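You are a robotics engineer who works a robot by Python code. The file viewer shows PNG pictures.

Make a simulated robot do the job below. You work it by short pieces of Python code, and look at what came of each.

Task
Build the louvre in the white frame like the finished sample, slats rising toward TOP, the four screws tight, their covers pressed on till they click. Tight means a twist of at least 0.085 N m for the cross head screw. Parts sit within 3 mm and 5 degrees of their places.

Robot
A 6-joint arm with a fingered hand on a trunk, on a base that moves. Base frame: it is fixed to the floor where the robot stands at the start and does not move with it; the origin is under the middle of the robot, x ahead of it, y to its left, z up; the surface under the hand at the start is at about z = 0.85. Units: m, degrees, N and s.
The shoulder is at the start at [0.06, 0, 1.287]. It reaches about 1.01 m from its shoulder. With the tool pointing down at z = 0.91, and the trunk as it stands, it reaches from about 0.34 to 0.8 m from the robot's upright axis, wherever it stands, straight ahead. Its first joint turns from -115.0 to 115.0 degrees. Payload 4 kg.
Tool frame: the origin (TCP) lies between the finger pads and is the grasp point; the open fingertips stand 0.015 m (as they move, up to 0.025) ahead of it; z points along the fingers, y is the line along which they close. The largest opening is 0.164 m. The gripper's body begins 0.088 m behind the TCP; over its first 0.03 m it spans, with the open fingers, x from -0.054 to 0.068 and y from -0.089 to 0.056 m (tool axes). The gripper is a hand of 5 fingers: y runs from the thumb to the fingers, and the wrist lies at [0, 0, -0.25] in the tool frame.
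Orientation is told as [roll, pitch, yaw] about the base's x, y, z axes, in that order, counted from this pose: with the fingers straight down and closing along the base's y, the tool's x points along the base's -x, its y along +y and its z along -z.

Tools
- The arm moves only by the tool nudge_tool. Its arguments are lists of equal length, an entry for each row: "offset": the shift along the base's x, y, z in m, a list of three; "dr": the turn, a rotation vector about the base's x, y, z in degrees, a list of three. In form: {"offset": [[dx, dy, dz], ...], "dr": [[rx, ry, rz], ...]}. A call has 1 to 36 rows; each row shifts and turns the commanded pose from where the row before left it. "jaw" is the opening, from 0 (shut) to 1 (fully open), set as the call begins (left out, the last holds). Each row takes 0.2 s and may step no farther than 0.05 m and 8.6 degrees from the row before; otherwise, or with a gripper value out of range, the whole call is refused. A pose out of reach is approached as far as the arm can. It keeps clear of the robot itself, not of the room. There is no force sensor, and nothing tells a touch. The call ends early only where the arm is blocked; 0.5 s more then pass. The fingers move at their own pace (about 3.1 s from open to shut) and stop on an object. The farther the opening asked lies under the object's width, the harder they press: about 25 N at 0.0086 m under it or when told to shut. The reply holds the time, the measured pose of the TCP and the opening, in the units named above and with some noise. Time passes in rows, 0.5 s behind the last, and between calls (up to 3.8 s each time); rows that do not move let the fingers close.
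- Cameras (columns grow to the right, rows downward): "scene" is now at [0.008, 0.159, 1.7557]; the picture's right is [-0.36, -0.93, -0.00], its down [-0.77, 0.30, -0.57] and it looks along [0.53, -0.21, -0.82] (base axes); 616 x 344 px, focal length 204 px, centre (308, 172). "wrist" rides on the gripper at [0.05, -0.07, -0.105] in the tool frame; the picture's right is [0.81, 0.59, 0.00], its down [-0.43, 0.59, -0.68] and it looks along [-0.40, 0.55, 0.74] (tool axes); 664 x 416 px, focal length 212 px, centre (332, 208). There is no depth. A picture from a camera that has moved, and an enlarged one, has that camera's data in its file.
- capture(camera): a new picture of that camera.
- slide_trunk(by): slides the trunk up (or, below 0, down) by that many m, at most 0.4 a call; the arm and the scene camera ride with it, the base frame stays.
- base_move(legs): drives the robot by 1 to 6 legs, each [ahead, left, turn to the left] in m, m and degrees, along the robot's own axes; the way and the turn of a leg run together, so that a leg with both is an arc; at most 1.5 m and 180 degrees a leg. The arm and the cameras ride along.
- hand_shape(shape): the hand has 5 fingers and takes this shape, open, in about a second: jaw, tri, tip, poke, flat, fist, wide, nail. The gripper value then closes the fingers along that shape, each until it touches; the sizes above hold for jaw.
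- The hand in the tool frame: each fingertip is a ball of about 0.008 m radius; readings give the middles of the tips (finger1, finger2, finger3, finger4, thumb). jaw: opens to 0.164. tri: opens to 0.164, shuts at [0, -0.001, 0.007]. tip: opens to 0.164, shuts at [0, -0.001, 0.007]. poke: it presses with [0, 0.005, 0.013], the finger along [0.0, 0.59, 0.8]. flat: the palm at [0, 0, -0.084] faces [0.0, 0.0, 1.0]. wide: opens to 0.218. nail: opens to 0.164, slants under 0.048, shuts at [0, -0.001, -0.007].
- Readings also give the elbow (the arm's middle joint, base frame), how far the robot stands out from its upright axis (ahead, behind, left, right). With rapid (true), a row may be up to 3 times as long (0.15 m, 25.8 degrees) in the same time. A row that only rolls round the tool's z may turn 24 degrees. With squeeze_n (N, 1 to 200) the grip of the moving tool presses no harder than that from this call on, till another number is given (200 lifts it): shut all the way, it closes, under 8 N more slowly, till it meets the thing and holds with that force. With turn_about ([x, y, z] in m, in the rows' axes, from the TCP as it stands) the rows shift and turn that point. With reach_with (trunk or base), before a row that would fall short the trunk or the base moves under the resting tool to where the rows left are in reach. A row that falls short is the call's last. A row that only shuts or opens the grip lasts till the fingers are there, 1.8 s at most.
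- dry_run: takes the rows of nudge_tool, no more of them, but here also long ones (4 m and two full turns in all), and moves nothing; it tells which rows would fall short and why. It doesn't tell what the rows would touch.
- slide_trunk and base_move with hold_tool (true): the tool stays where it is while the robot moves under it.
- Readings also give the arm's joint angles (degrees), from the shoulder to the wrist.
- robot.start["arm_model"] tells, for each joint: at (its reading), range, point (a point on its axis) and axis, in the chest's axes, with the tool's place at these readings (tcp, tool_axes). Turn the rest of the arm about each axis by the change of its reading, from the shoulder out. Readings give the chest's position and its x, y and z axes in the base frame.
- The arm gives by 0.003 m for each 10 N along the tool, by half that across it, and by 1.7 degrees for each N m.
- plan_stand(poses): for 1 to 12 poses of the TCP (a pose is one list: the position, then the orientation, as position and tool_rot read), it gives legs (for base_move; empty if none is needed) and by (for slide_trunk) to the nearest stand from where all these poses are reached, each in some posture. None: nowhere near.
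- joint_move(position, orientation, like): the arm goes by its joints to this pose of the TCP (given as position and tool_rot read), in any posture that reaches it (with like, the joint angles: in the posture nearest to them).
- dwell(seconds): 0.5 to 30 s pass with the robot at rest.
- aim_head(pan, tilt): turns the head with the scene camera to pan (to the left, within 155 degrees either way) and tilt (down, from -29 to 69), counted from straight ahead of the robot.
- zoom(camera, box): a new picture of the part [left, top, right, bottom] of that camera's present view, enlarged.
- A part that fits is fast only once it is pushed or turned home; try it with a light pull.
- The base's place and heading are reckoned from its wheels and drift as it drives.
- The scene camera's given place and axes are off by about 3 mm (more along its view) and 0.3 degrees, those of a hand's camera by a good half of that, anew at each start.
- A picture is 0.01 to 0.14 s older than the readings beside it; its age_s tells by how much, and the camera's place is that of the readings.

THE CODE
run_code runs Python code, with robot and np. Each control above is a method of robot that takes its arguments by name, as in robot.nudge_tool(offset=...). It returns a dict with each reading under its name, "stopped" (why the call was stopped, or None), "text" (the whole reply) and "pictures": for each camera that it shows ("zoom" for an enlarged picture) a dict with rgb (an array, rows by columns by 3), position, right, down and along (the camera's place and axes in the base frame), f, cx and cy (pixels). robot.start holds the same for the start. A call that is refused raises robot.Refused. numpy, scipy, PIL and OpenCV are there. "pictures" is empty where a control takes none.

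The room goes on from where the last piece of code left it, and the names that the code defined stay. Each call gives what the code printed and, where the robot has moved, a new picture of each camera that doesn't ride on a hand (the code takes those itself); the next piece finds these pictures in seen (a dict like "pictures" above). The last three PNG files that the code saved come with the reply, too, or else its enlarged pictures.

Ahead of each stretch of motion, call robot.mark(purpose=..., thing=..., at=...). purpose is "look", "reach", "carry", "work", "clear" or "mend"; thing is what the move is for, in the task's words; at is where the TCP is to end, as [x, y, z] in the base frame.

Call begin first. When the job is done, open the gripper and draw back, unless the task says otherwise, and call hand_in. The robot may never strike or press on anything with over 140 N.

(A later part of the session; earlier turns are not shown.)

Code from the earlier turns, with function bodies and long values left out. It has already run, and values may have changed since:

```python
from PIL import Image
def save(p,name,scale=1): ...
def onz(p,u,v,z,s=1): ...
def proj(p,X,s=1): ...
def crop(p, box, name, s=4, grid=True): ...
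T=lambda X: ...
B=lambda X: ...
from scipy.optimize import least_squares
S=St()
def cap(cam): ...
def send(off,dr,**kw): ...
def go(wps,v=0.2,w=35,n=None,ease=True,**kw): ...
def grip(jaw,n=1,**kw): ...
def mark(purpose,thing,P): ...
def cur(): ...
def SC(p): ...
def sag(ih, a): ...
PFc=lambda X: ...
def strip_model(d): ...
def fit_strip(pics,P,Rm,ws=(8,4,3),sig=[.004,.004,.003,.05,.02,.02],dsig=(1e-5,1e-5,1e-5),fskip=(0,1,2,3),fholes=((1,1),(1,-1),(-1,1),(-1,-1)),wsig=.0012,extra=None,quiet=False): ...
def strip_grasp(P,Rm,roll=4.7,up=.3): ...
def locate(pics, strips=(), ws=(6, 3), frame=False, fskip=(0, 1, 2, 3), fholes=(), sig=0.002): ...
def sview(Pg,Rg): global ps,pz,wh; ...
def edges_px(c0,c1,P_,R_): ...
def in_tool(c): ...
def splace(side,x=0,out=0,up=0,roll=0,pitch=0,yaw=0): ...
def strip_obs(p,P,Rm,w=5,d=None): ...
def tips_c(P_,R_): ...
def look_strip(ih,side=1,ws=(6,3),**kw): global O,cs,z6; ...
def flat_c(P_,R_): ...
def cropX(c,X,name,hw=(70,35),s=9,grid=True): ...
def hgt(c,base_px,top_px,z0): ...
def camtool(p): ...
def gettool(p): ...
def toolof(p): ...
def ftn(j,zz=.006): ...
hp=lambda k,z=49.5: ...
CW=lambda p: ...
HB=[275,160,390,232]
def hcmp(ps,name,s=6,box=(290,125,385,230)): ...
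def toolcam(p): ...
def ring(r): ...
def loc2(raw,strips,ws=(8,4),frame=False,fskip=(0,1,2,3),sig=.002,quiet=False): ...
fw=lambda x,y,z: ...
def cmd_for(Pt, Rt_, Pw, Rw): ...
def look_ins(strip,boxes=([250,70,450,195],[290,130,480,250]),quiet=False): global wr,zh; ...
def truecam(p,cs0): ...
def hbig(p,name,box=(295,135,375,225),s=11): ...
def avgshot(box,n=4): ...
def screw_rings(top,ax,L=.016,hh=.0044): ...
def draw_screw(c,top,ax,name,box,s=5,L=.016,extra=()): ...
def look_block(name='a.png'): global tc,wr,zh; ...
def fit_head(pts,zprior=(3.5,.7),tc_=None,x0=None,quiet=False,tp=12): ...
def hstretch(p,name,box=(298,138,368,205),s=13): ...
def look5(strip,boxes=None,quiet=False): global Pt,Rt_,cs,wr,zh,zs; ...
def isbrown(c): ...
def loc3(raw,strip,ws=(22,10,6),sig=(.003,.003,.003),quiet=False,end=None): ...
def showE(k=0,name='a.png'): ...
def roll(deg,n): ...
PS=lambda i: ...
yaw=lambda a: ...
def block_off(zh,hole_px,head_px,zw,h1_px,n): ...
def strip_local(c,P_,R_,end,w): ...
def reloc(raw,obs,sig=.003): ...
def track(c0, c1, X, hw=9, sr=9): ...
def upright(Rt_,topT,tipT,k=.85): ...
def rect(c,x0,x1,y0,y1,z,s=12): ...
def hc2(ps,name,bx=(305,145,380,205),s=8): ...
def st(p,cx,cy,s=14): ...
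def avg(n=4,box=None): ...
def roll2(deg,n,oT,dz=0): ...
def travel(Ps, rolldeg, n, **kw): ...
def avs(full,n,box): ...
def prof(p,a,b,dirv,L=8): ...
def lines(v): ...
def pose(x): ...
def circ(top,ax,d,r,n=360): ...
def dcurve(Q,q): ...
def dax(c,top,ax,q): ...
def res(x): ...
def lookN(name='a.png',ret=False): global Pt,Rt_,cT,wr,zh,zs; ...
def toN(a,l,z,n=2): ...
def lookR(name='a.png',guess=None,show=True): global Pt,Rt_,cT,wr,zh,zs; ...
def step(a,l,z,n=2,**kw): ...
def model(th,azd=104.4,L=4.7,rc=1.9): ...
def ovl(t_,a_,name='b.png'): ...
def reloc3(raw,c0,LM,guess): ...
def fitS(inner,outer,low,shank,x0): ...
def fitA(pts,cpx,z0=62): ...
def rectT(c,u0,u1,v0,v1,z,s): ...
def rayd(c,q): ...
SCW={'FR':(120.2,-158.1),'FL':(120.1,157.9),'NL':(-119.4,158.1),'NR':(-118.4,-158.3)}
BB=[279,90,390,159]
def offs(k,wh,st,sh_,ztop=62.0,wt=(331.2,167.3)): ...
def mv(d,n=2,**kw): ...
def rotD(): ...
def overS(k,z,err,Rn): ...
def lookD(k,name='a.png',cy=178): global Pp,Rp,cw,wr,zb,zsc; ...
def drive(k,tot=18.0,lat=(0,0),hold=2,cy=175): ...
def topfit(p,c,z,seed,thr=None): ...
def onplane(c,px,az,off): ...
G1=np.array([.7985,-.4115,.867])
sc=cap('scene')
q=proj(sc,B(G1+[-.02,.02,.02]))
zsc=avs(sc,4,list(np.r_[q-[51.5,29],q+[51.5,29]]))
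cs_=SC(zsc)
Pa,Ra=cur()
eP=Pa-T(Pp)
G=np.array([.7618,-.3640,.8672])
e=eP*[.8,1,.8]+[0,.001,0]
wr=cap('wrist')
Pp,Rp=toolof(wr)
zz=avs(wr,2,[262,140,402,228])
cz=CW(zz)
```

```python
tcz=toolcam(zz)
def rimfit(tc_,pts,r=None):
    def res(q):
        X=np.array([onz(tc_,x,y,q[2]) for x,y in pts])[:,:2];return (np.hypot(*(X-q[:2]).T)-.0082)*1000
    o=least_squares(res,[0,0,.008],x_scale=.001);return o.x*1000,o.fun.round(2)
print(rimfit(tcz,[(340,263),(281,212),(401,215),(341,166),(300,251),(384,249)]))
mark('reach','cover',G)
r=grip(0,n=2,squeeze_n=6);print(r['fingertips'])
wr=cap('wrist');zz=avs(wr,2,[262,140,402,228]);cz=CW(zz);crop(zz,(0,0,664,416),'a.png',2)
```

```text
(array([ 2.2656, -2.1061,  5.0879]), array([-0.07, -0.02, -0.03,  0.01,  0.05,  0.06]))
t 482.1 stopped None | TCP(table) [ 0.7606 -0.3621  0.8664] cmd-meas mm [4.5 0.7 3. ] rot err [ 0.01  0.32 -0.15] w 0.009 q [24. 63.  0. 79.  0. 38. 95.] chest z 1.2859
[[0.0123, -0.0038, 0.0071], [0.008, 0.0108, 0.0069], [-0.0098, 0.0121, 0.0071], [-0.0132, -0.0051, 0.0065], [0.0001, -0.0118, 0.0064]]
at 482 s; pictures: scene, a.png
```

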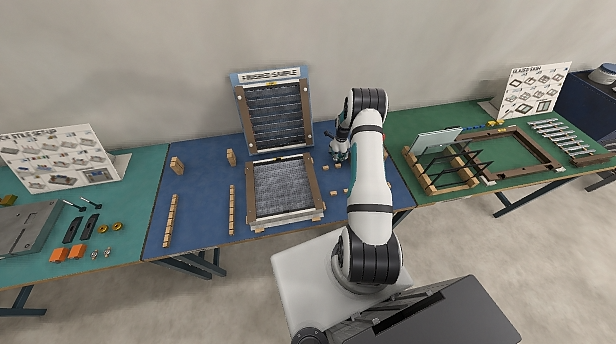

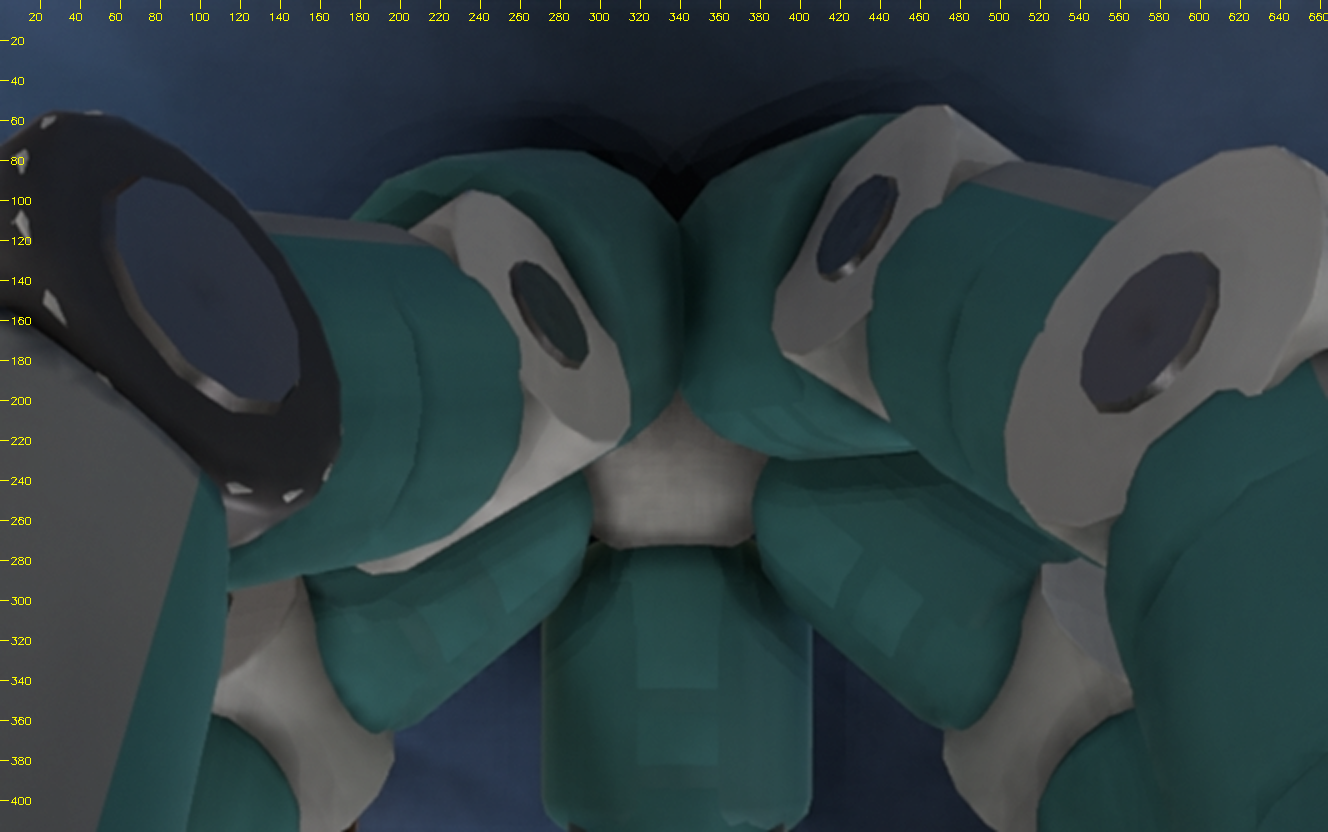

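```python
Pa,Ra=cur();mark('carry','cover',T(fw(*SCW['FL'],66)))
send(np.array([[0,0,.004],[0,0,.008],[0,0,.008],[0,0,.008],[0,0,.005]]),np.zeros((5,3)));print(S.r['fingertips'])
wr=cap('wrist');zz=avs(wr,2,[262,140,402,228]);cz=CW(zz);crop(zz,(180,60,500,340),'a.png',3)
sc=cap('scene');q=proj(sc,B(G+[0,0,.02]));zsc=avs(sc,3,list(np.r_[q-[51.5,29],q+[51.5,29]]));crop(zsc,(248,112,368,232),'b.png',7)
```

```text
t 483.5 stopped None | TCP(table) [ 0.7595 -0.3622  0.9005] cmd-meas mm [5.6 0.7 1.9] rot err [ 0.14  0.38 -0.15] w 0.0089 q [24. 59.  0. 82.  0. 39. 95.] chest z 1.2859
[[0.0123, -0.0039, 0.0075], [0.008, 0.0108, 0.0069], [-0.0098, 0.0121, 0.0071], [-0.0132, -0.0051, 0.0065], [0.0001, -0.0118, 0.0064]]
at 484 s; pictures: scene, a.png, b.png
```

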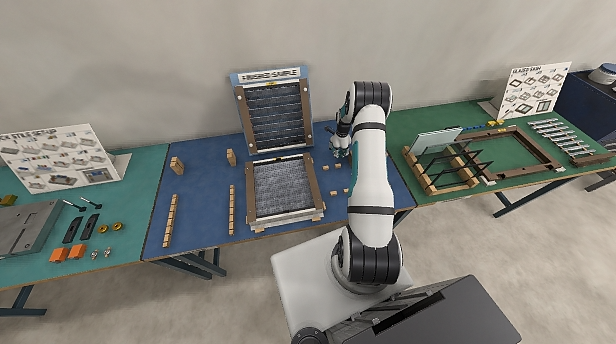

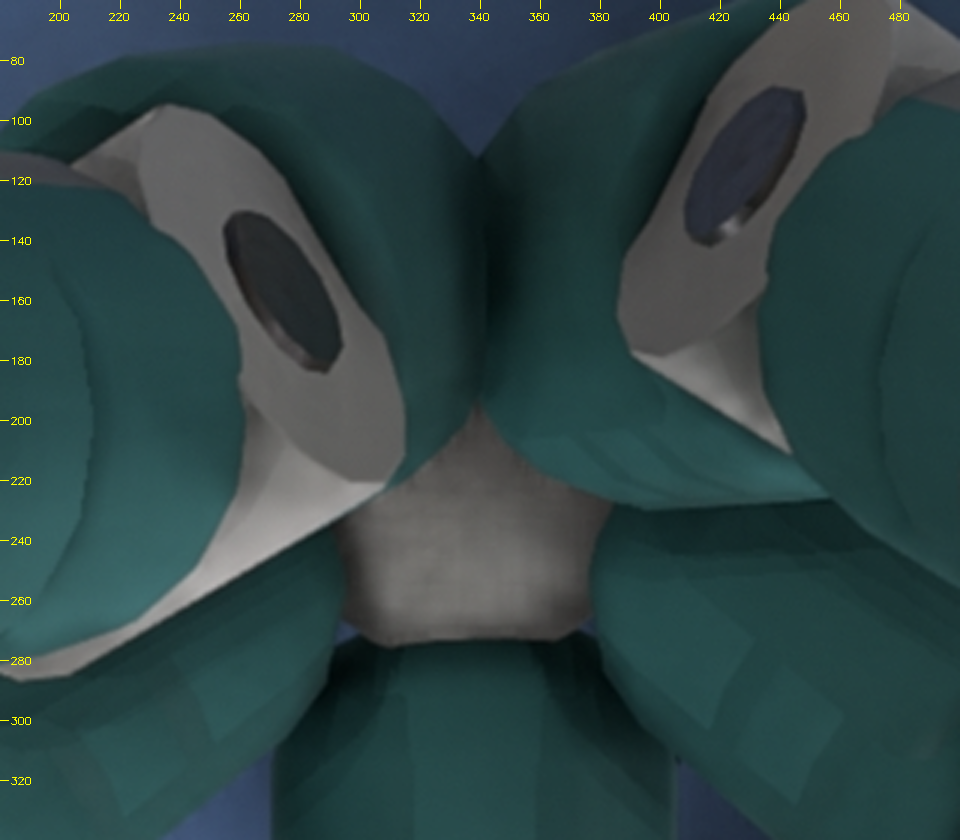

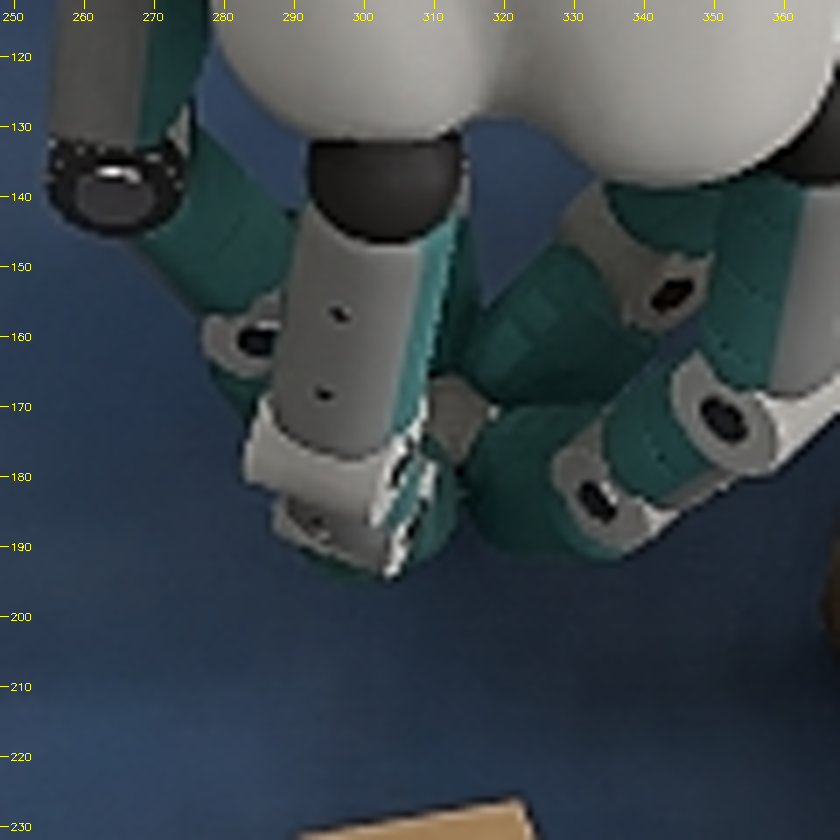

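```python
print(HB,BB)
for k in SCW: print(k,T(fw(*SCW[k],53.7)))
tcz=toolcam(zz)
for z in (.006,.007,.008,.009):
    X=np.array([onz(tcz,x,y,z) for x,y in [(296,268),(299,271.5),(374,271.5),(378,268)]])[:,:2]
    o=least_squares(lambda q:(np.hypot(*(X-q).T)-.0083)*1000,[0,0.],x_scale=.001);print(z,o.x*1000,o.fun.round(2))
```

```text
[275, 160, 390, 232] [279, 90, 390, 159]
FR [ 0.7484 -0.1933  0.9039]
FL [0.7499 0.1227 0.9039]
NL [0.5104 0.1241 0.9039]
NR [ 0.5098 -0.1923  0.9039]
0.006 [-0.5409  0.8659] [-0.1   0.09  0.05 -0.05]
0.007 [-1.0483  1.5783] [-0.1   0.09  0.04 -0.05]
0.008 [-1.5562  2.2914] [-0.09  0.09  0.04 -0.05]
0.009 [-2.0646  3.0052] [-0.09  0.09  0.04 -0.04]
at 484 s; pictures: none, as the robot has not moved
```

```python
cvT=np.array([-.0009,.0012,.015])
ERR={'FR':(-4.4,-2.3,-1.4),'FL':(-4,-4.1,-1.5),'NL':(-3,-4.3,-2),'NR':(-3,-2.5,-1.7)}
def overC(k,z,Rn): return T(fw(*SCW[k],z))-Rn@cvT-np.array(ERR[k])/1000
Rn=yaw(-90);Ph=overC('FL',53.7+38,Rn);Pa,Ra=cur();print(Ph)
go([(Pa+[0,.012,.035],Ra),(np.array([.757,-.26,.975]),yaw(-106)),(Ph+[0,-.06,.015],yaw(-92)),(Ph+[0,0,.004],Rn),(Ph,Rn)],v=.2)
wr=cap('wrist');save(wr,'w.png');BH=[276,110,388,180];zh=avs(wr,3,BH);ch=CW(zh);crop(zh,(180,60,500,340),'a.png',3)
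Pp,Rp=toolof(wr);print('pic',PFc(Pp+Rp@cvT),'meas',PFc(S.P+S.R@cvT),'cmd',PFc(S.cP+S.cR@cvT),S.r['fingertips'],proj(ch,fw(*SCW['FL'],53.7)))
```

```text
[0.7548 0.128  0.9584]
t 488.0 stopped None | TCP(table) [0.7493 0.1251 0.955 ] cmd-meas mm [5.5 2.9 3.4] rot err [-0.2   0.2  -0.05] w 0.0094 q [-20.  60.   0.  68.   0.  51. 119.] chest z 1.2874
pic [119.39 159.23  89.95] meas [118.68 159.18  89.76] cmd [124.08 162.02  93.2 ] [[0.0115, -0.0032, 0.0072], [0.008, 0.0108, 0.0069], [-0.0098, 0.0121, 0.0071], [-0.0132, -0.0051, 0.0065], [0.0001, -0.0118, 0.0064]] [345.3619 281.6342]
at 488 s; pictures: scene, w.png, a.png
```

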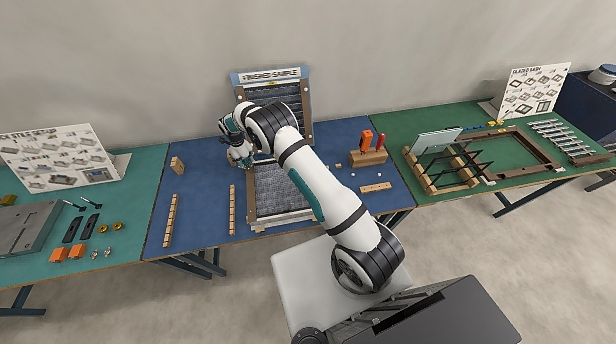

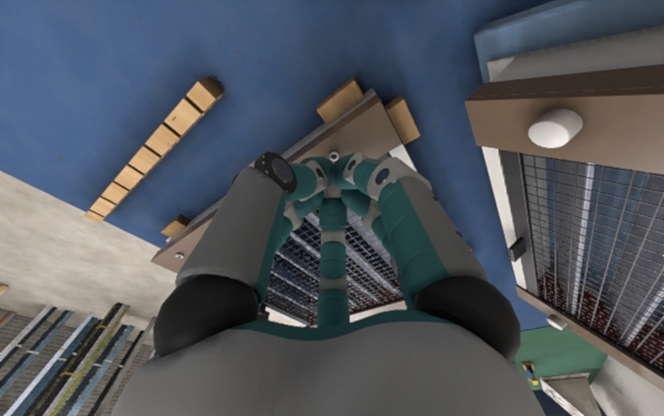

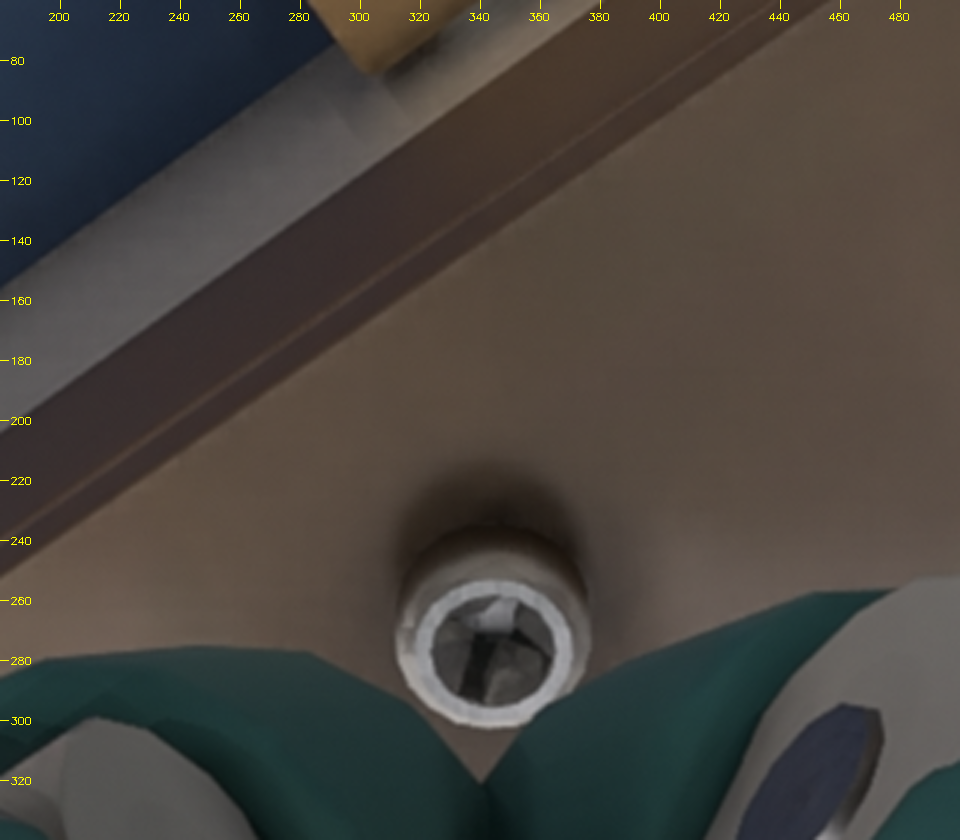

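```python
def zat(full,X,shift=np.zeros(3),n=2):
    q=proj(CW(full),X-shift);q=np.clip(q,[56,35],[608,381]);return avs(full,n,list(np.r_[q-[55.5,34.7],q+[55.5,34.7]]))
def shifted(raw,s): c=dict(CW(raw));c['position']=c['position']+s;return c
def setref(k,full,zh,px,LMf):
    H=fw(*SCW[k],53.7);s=H-onz(CW(zh),*px,H[2]);Pp,Rp=toolof(zh);print('shift',T(s*1000).round(2),'cover',PFc(Pp+s+Rp@cvT),'true-cmd',(T(Pp+s-S.cP)*1000).round(2))
    ref=[];ims=[]
    for X in LMf:
        X=fw(*X);c=shifted(zat(full,X,s),s);ref.append((X,c));q=proj(c,X);crop(c,(int(q[0])-50,int(q[1])-50,int(q[0])+50,int(q[1])+50),'t.png',4);ims.append(np.array(Image.open('t.png')))
    Image.fromarray(np.hstack(ims)).save('t.png');return ref,Pp+s,Rp
def loc(ref,guess=None):
    full=cap('wrist');P_,R_=toolof(full);g=np.zeros(3) if guess is None else guess-P_;obs=[]
    for X,c0 in ref:
        raw=zat(full,X,g);t=track(c0,shifted(raw,g),X,hw=16,sr=16)
        if t is not None and t[1]>.7: obs.append((t[0],X,CW(raw),t[1]))
    f=lambda x:np.r_[np.concatenate([(proj(c,X-x*.001)-q)/(c['f']/np.linalg.norm(X-c['position'])*.001*.25) for q,X,c,_ in obs]),x/[3,3,1.]]
    o=least_squares(f,g*1000,loss='soft_l1');Pt=P_+o.x*.001
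    print(' n',[round(float(x[3]),2) for x in obs],'cover',PFc(Pt+R_@cvT),'true-pic',T(o.x).round(1),'true-cmd',(T(Pt-S.cP)*1000).round(1),'res',o.fun[:-3].round(1));return Pt,R_,full
LM=[(168,172.6,49.5),(168,133,49.5),(*SCW['NL'],53.7)]
ref,Pt,Rt_=setref('FL',wr,zh,(344.7,278),LM)
zs_=avs(wr,3,[500,93,611,162]);crop(zs_,(130,60,530,360),'b.png',2)
```

```text
shift [-0.25 -0.51  0.  ] cover [119.14 158.72  89.95] true-cmd [-5.01 -3.3  -3.24]
at 488 s; pictures: t.png, b.png
```

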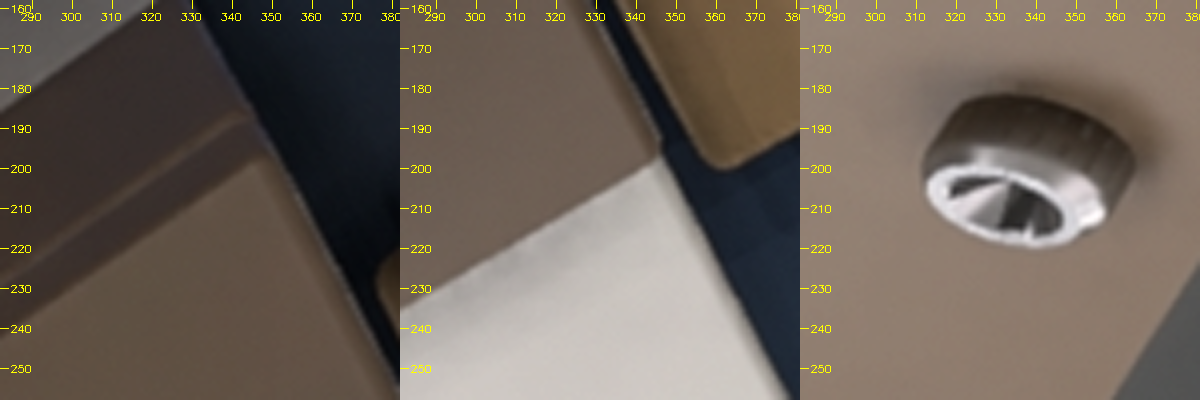

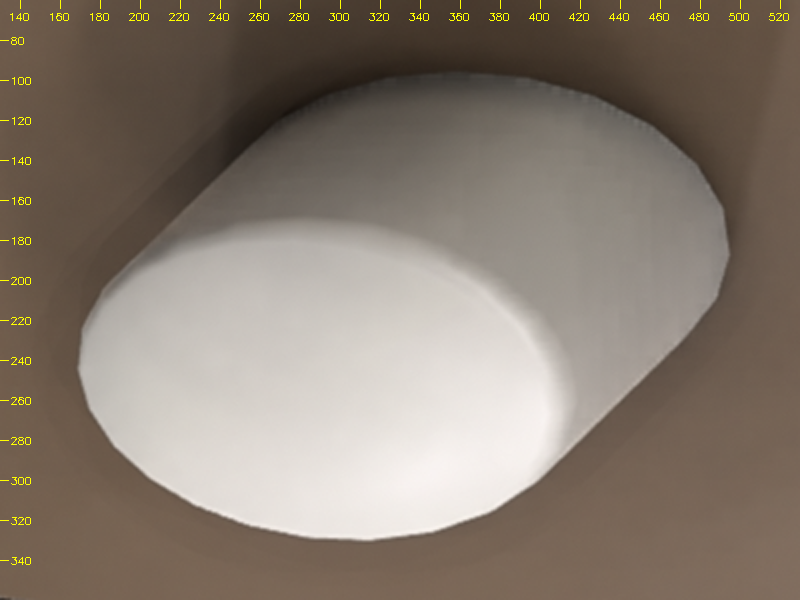

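```python
ref[0]=(fw(170.2,172.6,49.5),ref[0][1]);ref[1]=(fw(170.2,133,49.5),ref[1][1])
def toward(k,z,Pt,Rt_): return np.r_[SCW[k],z]-PFc(Pt+Rt_@cvT)
d=toward('FL',56.2,Pt,Rt_);print(d)
Pa,Ra=cur();dT=T(S.FRm@d/1000)
go([(Pa+dT*[1,1,.6],Ra),(Pa+dT,Ra)],v=.05)
Pt,Rt_,wr=loc(ref);save(wr,'w.png');print(S.r['fingertips'])
```

```text
[  0.96  -0.82 -33.75]
t 489.4 stopped None | TCP(table) [0.7514 0.1254 0.922 ] cmd-meas mm [4.3 1.8 2.7] rot err [-0.2   0.2  -0.05] w 0.0094 q [-20.  64.   0.  66.   0.  49. 119.] chest z 1.2874
 n [0.9, 0.78, 0.91] cover [120.88 157.5   56.82] true-pic [ 1.4 -2.2  0.3] true-cmd [-4.2 -3.7 -2.6] res [ 1.2  3.   0.1  0.3 -1.  -8.3]
[[0.0115, -0.0032, 0.0072], [0.008, 0.0108, 0.0069], [-0.0098, 0.0121, 0.0071], [-0.0132, -0.0051, 0.0065], [0.0001, -0.0118, 0.0064]]
at 489 s; pictures: scene, w.png
```

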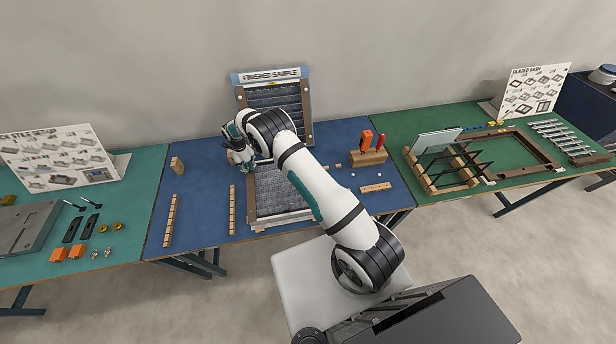

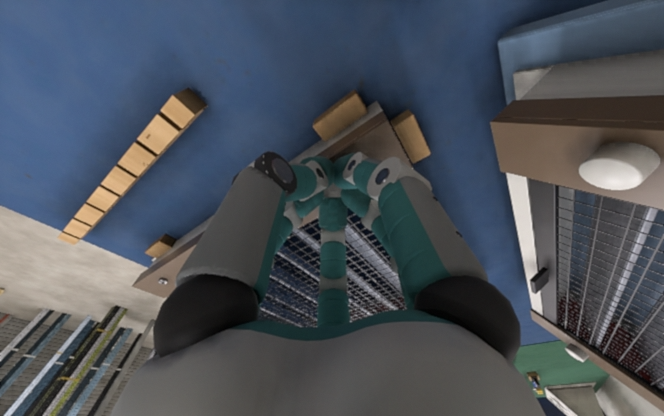

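```python
Pp,Rp=toolof(wr)
z_e=avs(wr,3,[300,80,440,168]);c1=shifted(z_e,Pt-Pp)
a0=rect(ref[0][1],140,180,150,185,49.5,20);a1=rect(c1,140,180,150,185,49.5,20)
im=np.clip((np.hstack([a0,a1])/255.)**.6*330,0,255).astype(np.uint8)
for x0 in (0,800):
    im[:,x0+int((170.4-140)*20)]=[255,0,0]
im[int((185-172.6)*20)]=[255,0,0]
Image.fromarray(im).save('t.png')
```

```text
at 489 s; pictures: t.png
```

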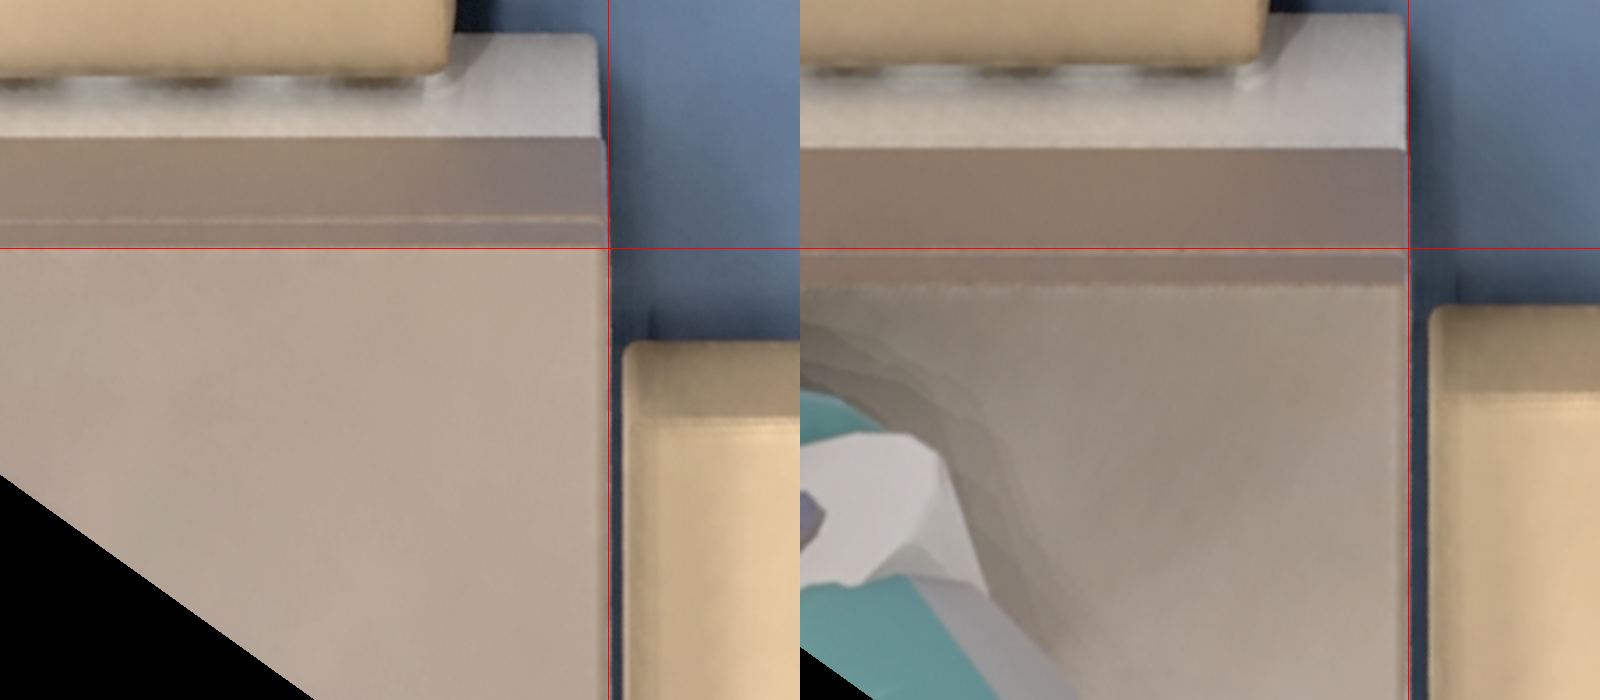

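```python
def cmpE(c0,bx,xl,yl,zb=None):
    global wr,Pp,Rp,c1
    wr=cap('wrist');Pp,Rp=toolof(wr)
    c1=CW(zat(wr,fw((bx[0]+bx[1])/2,(bx[2]+bx[3])/2,49.5),n=3))
    a0=rect(c0,*bx,49.5,20);a1=rect(c1,*bx,49.5,20);W=a0.shape[1]
    im=np.clip((np.hstack([a0,a1])/255.)**.6*330,0,255).astype(np.uint8)
    for x0 in (0,W): im[::4,x0+int((xl-bx[0])*20)]=[255,0,0]
    im[int((bx[3]-yl)*20),::4]=[255,0,0];Image.fromarray(im).save('t.png')
    print('pic',PFc(Pp+Rp@cvT),'meas',PFc(S.P+S.R@cvT),'cmd',PFc(S.cP+S.cR@cvT),S.r['fingertips'])
mv([-1.1,-1.7,-1.0],n=2)
cmpE(ref[0][1],(150,180,160,185),170.4,172.6)
```

```text
t 490.0 stopped None | TCP(table) [0.75   0.1248 0.9197] cmd-meas mm [4.7 0.6 4. ] rot err [-0.3   0.3  -0.05] w 0.0084 q [-20.  64.   0.  66.   0.  49. 119.] chest z 1.2874
pic [120.53 159.2   54.4 ] meas [119.36 158.92  54.45] cmd [123.94 159.5   58.45] [[0.011, -0.0029, 0.0078], [0.008, 0.0108, 0.0069], [-0.009, 0.0121, 0.0064], [-0.0132, -0.0051, 0.0065], [0.0001, -0.0118, 0.0064]]
at 490 s; pictures: scene, t.png
```

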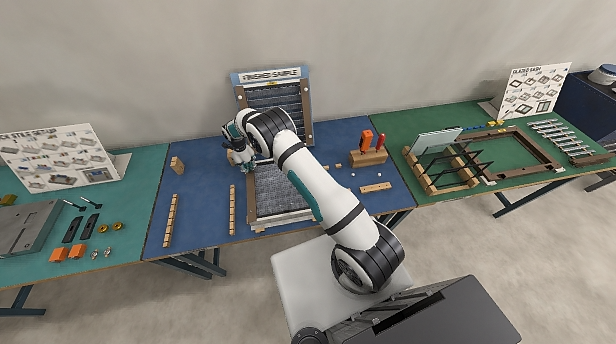

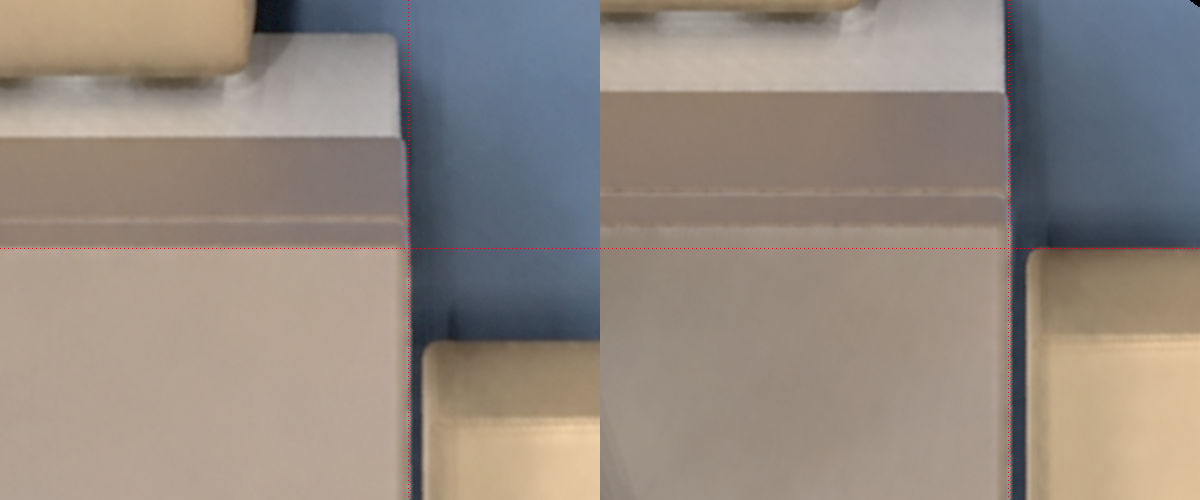

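```python
BZ=[262,140,402,228]
zz0=avs(wr,2,BZ)
mark('work','cover',cur()[0]+[0,0,-.007])
send(np.array([S.FRm@[-.0003,-.0003,-.0015],[0,0,-.0015],[0,0,-.0015],[0,0,-.0015]]),np.zeros((4,3)))
cmpE(ref[0][1],(150,180,160,185),170.4,172.6)
zz=avs(wr,2,BZ)
def two(ps,bx,s,name='b.png',g=.7):
    ims=[]
    for p in ps: crop(p,bx,name,s);ims.append(np.clip((np.array(Image.open(name))/255.)**g*300,0,255).astype(np.uint8))
    Image.fromarray(np.hstack(ims)).save(name)
two([zz0,zz],(270,170,410,310),5)
```

```text
t 491.1 stopped None | TCP(table) [0.7512 0.1243 0.9182] cmd-meas mm [ 3.2  0.8 -0.5] rot err [-0.5   0.3  -0.05] w 0.0088 q [-20.  65.   0.  66.   0.  49. 119.] chest z 1.2858
pic [120.89 159.78  52.46] meas [120.57 158.47  52.95] cmd [123.64 159.2   52.45] [[0.0111, -0.0035, 0.0074], [0.008, 0.0108, 0.0069], [-0.0091, 0.0127, 0.0065], [-0.0141, -0.0051, 0.0069], [0.0006, -0.0133, 0.0069]]
at 491 s; pictures: scene, t.png, b.png
```

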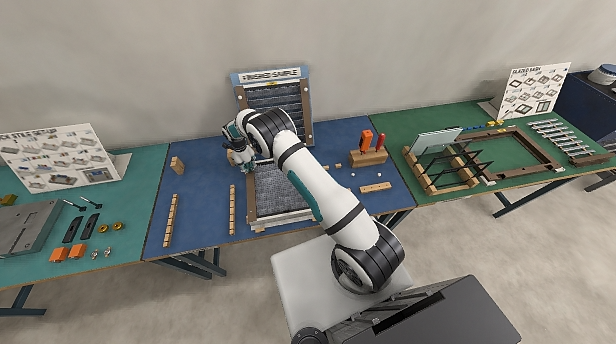

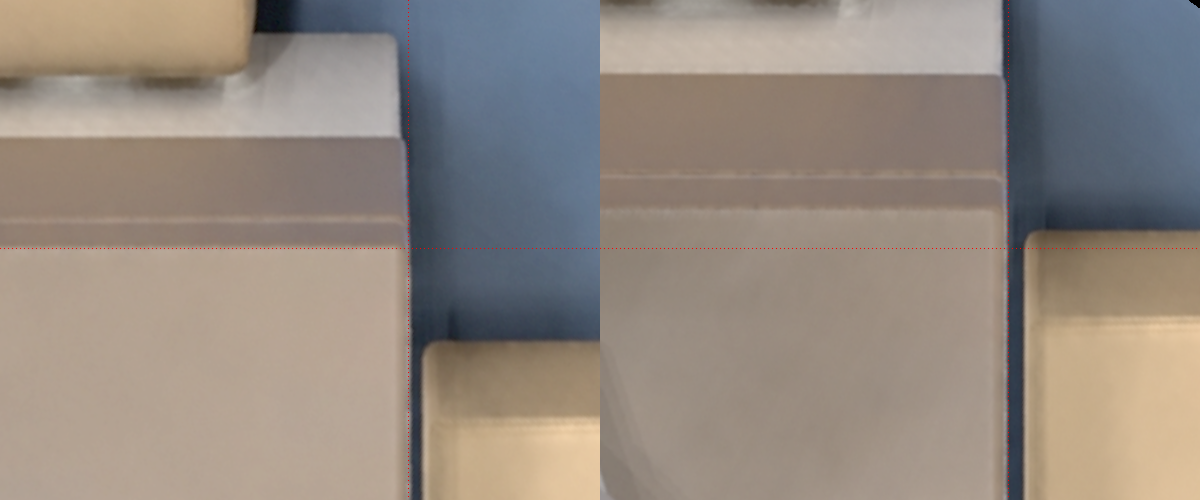

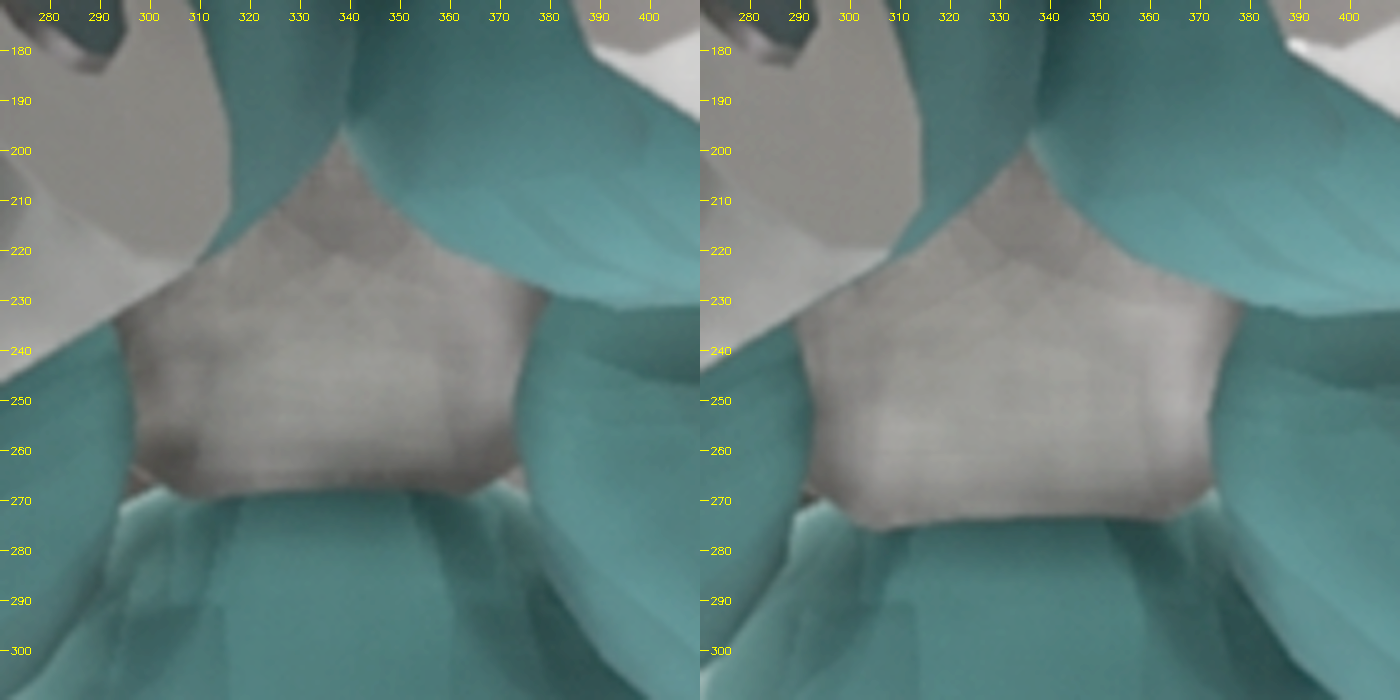

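```python
zz0=zz
send(np.array([[0,0,0],[0,0,-.0013],[0,0,-.0014],[0,0,-.0013]]),np.zeros((4,3)),jaw=0,squeeze_n=15)
cmpE(ref[0][1],(150,180,160,185),170.4,172.6)
zz=avs(wr,2,BZ);two([zz0,zz],(270,170,410,310),5)
```

```text
t 492.0 stopped None | TCP(table) [0.7524 0.1252 0.9175] cmd-meas mm [ 1.9 -0.1 -3.8] rot err [-0.5   0.4  -0.05] w 0.0088 q [-20.  65.   0.  65.   0.  49. 119.] chest z 1.2858
pic [120.81 159.17  51.8 ] meas [121.85 159.39  52.25] cmd [123.64 159.2   48.45] [[0.0099, -0.0031, 0.0078], [0.0077, 0.01, 0.0071], [-0.0089, 0.0117, 0.0055], [-0.0127, -0.0057, 0.0066], [0.0003, -0.0124, 0.0076]]
at 492 s; pictures: scene, t.png, b.png
```

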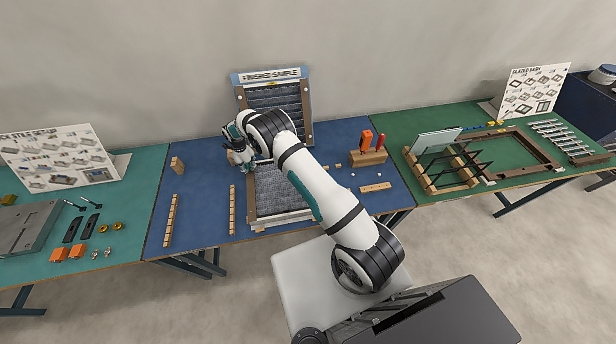

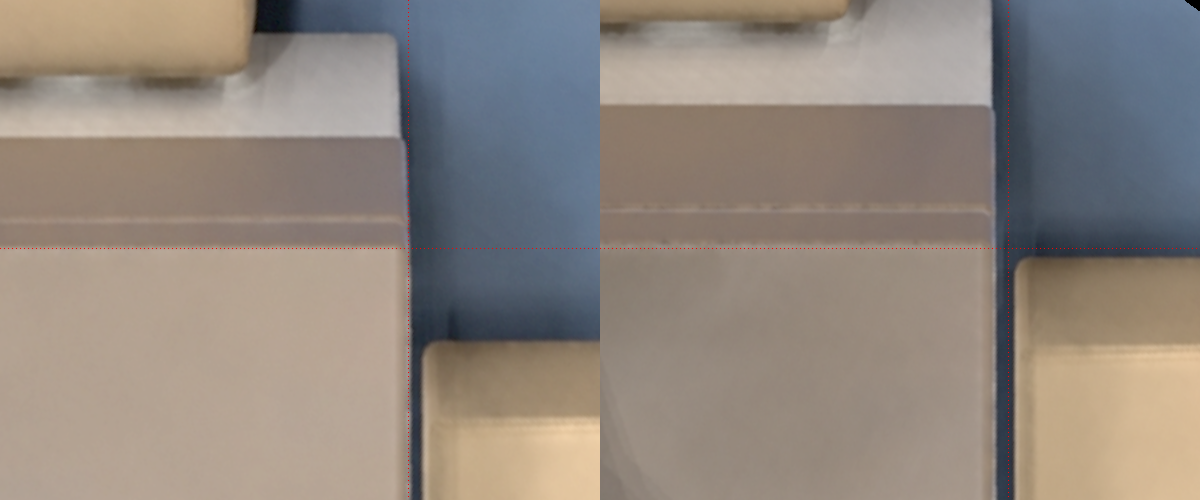

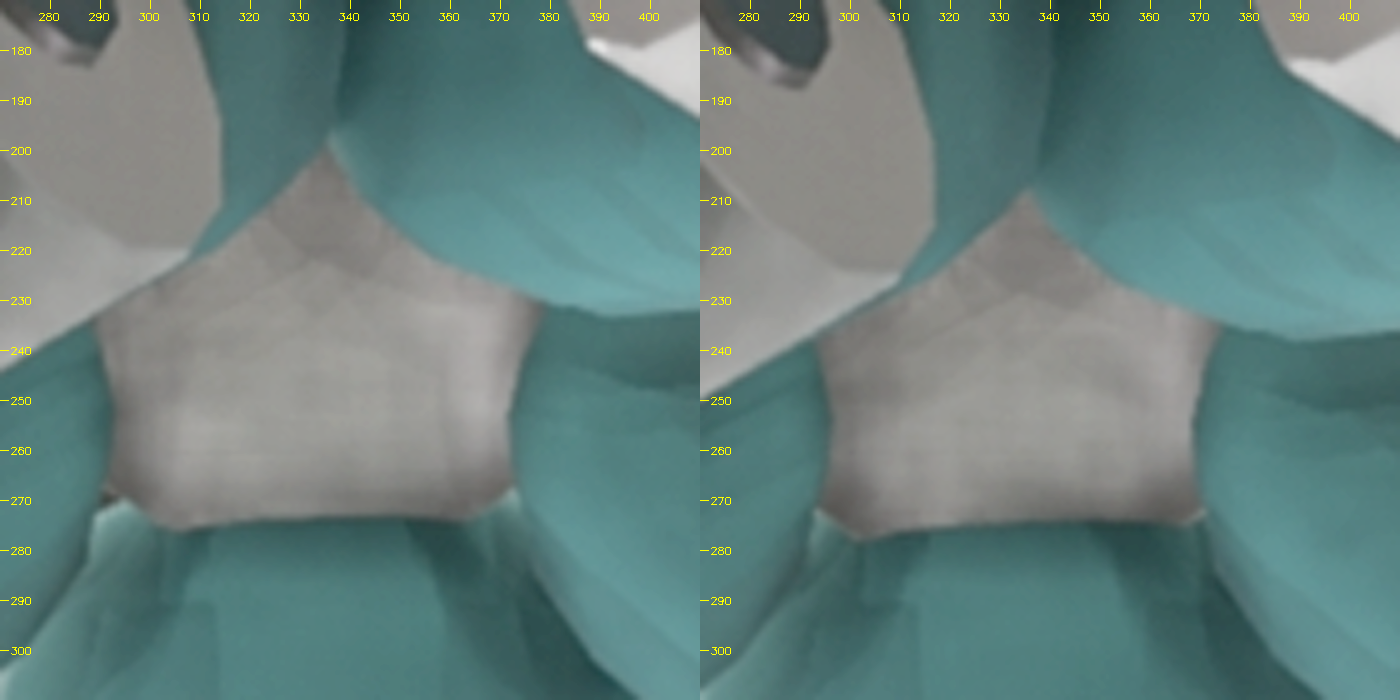

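```python
zz0=zz
def hz():
    w=cap('wrist');P_,R_=toolof(w);return PFc(P_)[2],PFc(S.P)[2],PFc(S.cP)[2]
send(np.array([[0,0,-.0013],[0,0,-.0012]]),np.zeros((2,3)),jaw=0,squeeze_n=20);print(hz(),S.r['fingertips'])
send(np.array([[0,0,-.0013],[0,0,-.0012]]),np.zeros((2,3)));print(hz())
cmpE(ref[0][1],(150,180,160,185),170.4,172.6)
zz=avs(wr,2,BZ);two([zz0,zz],(270,170,410,310),5)
```

```text
t 492.8 stopped None | TCP(table) [0.7525 0.1254 0.9171] cmd-meas mm [ 1.8 -0.2 -5.9] rot err [-0.5   0.4   0.05] w 0.0093 q [-20.  65.   0.  65.   0.  49. 119.] chest z 1.287
(np.float64(66.44), np.float64(66.87), np.float64(60.95)) [[0.0098, -0.0042, 0.0065], [0.007, 0.0096, 0.0061], [-0.0089, 0.0117, 0.0055], [-0.0127, -0.0057, 0.0066], [-0.0003, -0.0107, 0.0056]]
t 493.3 stopped None | TCP(table) [0.7527 0.1245 0.9172] cmd-meas mm [ 1.7  0.7 -8.5] rot err [-0.6   0.6   0.05] w 0.0094 q [-20.  65.   0.  65.   0.  49. 119.] chest z 1.287
(np.float64(66.19), np.float64(66.97), np.float64(58.45))
pic [121.12 159.09  51.17] meas [122.14 158.65  51.94] cmd [123.64 159.2   43.45] [[0.0098, -0.0042, 0.0065], [0.007, 0.0096, 0.0061], [-0.0089, 0.0117, 0.0055], [-0.0127, -0.0057, 0.0066], [-0.0003, -0.0107, 0.0056]]
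at 493 s; pictures: scene, t.png, b.png
```

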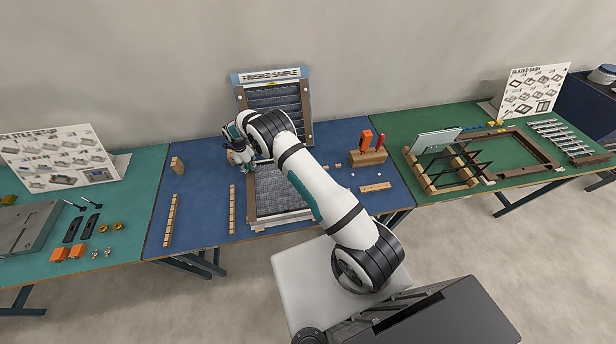

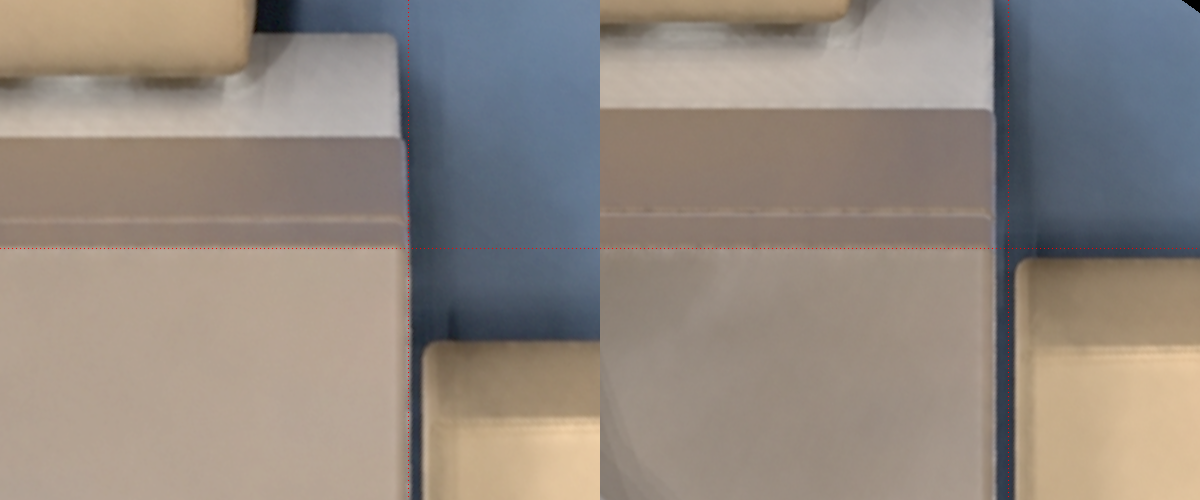

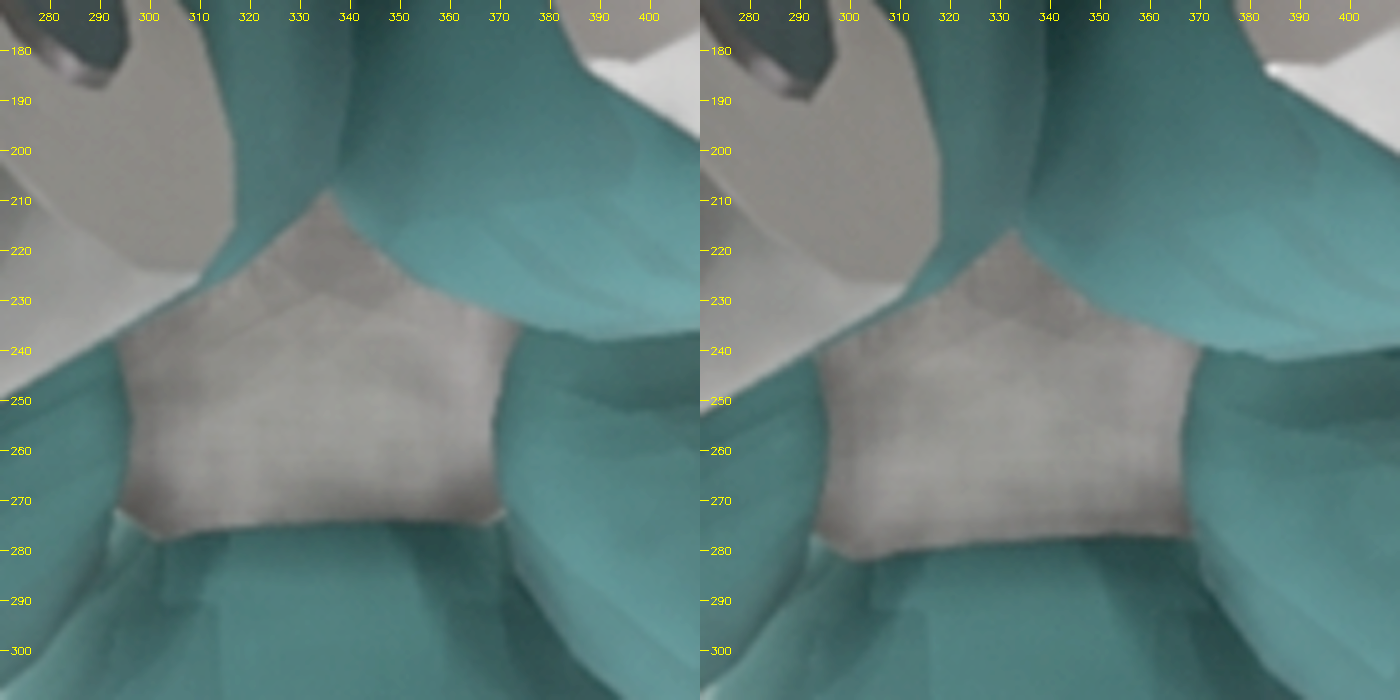

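```python
send(np.array([[0,0,.004],[0,0,.004],[0,0,.0025]]),np.zeros((3,3)),jaw=0,squeeze_n=6)
grip(.22,n=1)
cmpE(ref[0][1],(150,180,160,185),170.4,172.6)
zz=avs(wr,3,BZ);crop(zz,(240,110,440,310),'b.png',5)
```

```text
t 494.1 stopped None | TCP(table) [0.7513 0.1263 0.9175] cmd-meas mm [ 3.1 -1.1  1.7] rot err [-0.4   0.4   0.15] w 0.0094 q [-20.  65.   0.  66.   0.  49. 119.] chest z 1.2863
t 495.8 stopped None | TCP(table) [0.7493 0.1229 0.9168] cmd-meas mm [5.  2.3 2.4] rot err [-0.2   0.2  -0.05] w 0.0384 q [-20.  65.   0.  66.   0.  49. 119.] chest z 1.2865
pic [120.11 157.12  51.27] meas [118.66 156.95  51.56] cmd [123.64 159.2   53.95] [[0.0244, -0.0081, 0.0073], [0.0156, 0.0211, 0.0057], [-0.0176, 0.0237, 0.0054], [-0.0266, -0.0085, 0.0063], [-0.0004, -0.0261, 0.0055]]
at 496 s; pictures: scene, t.png, b.png
```

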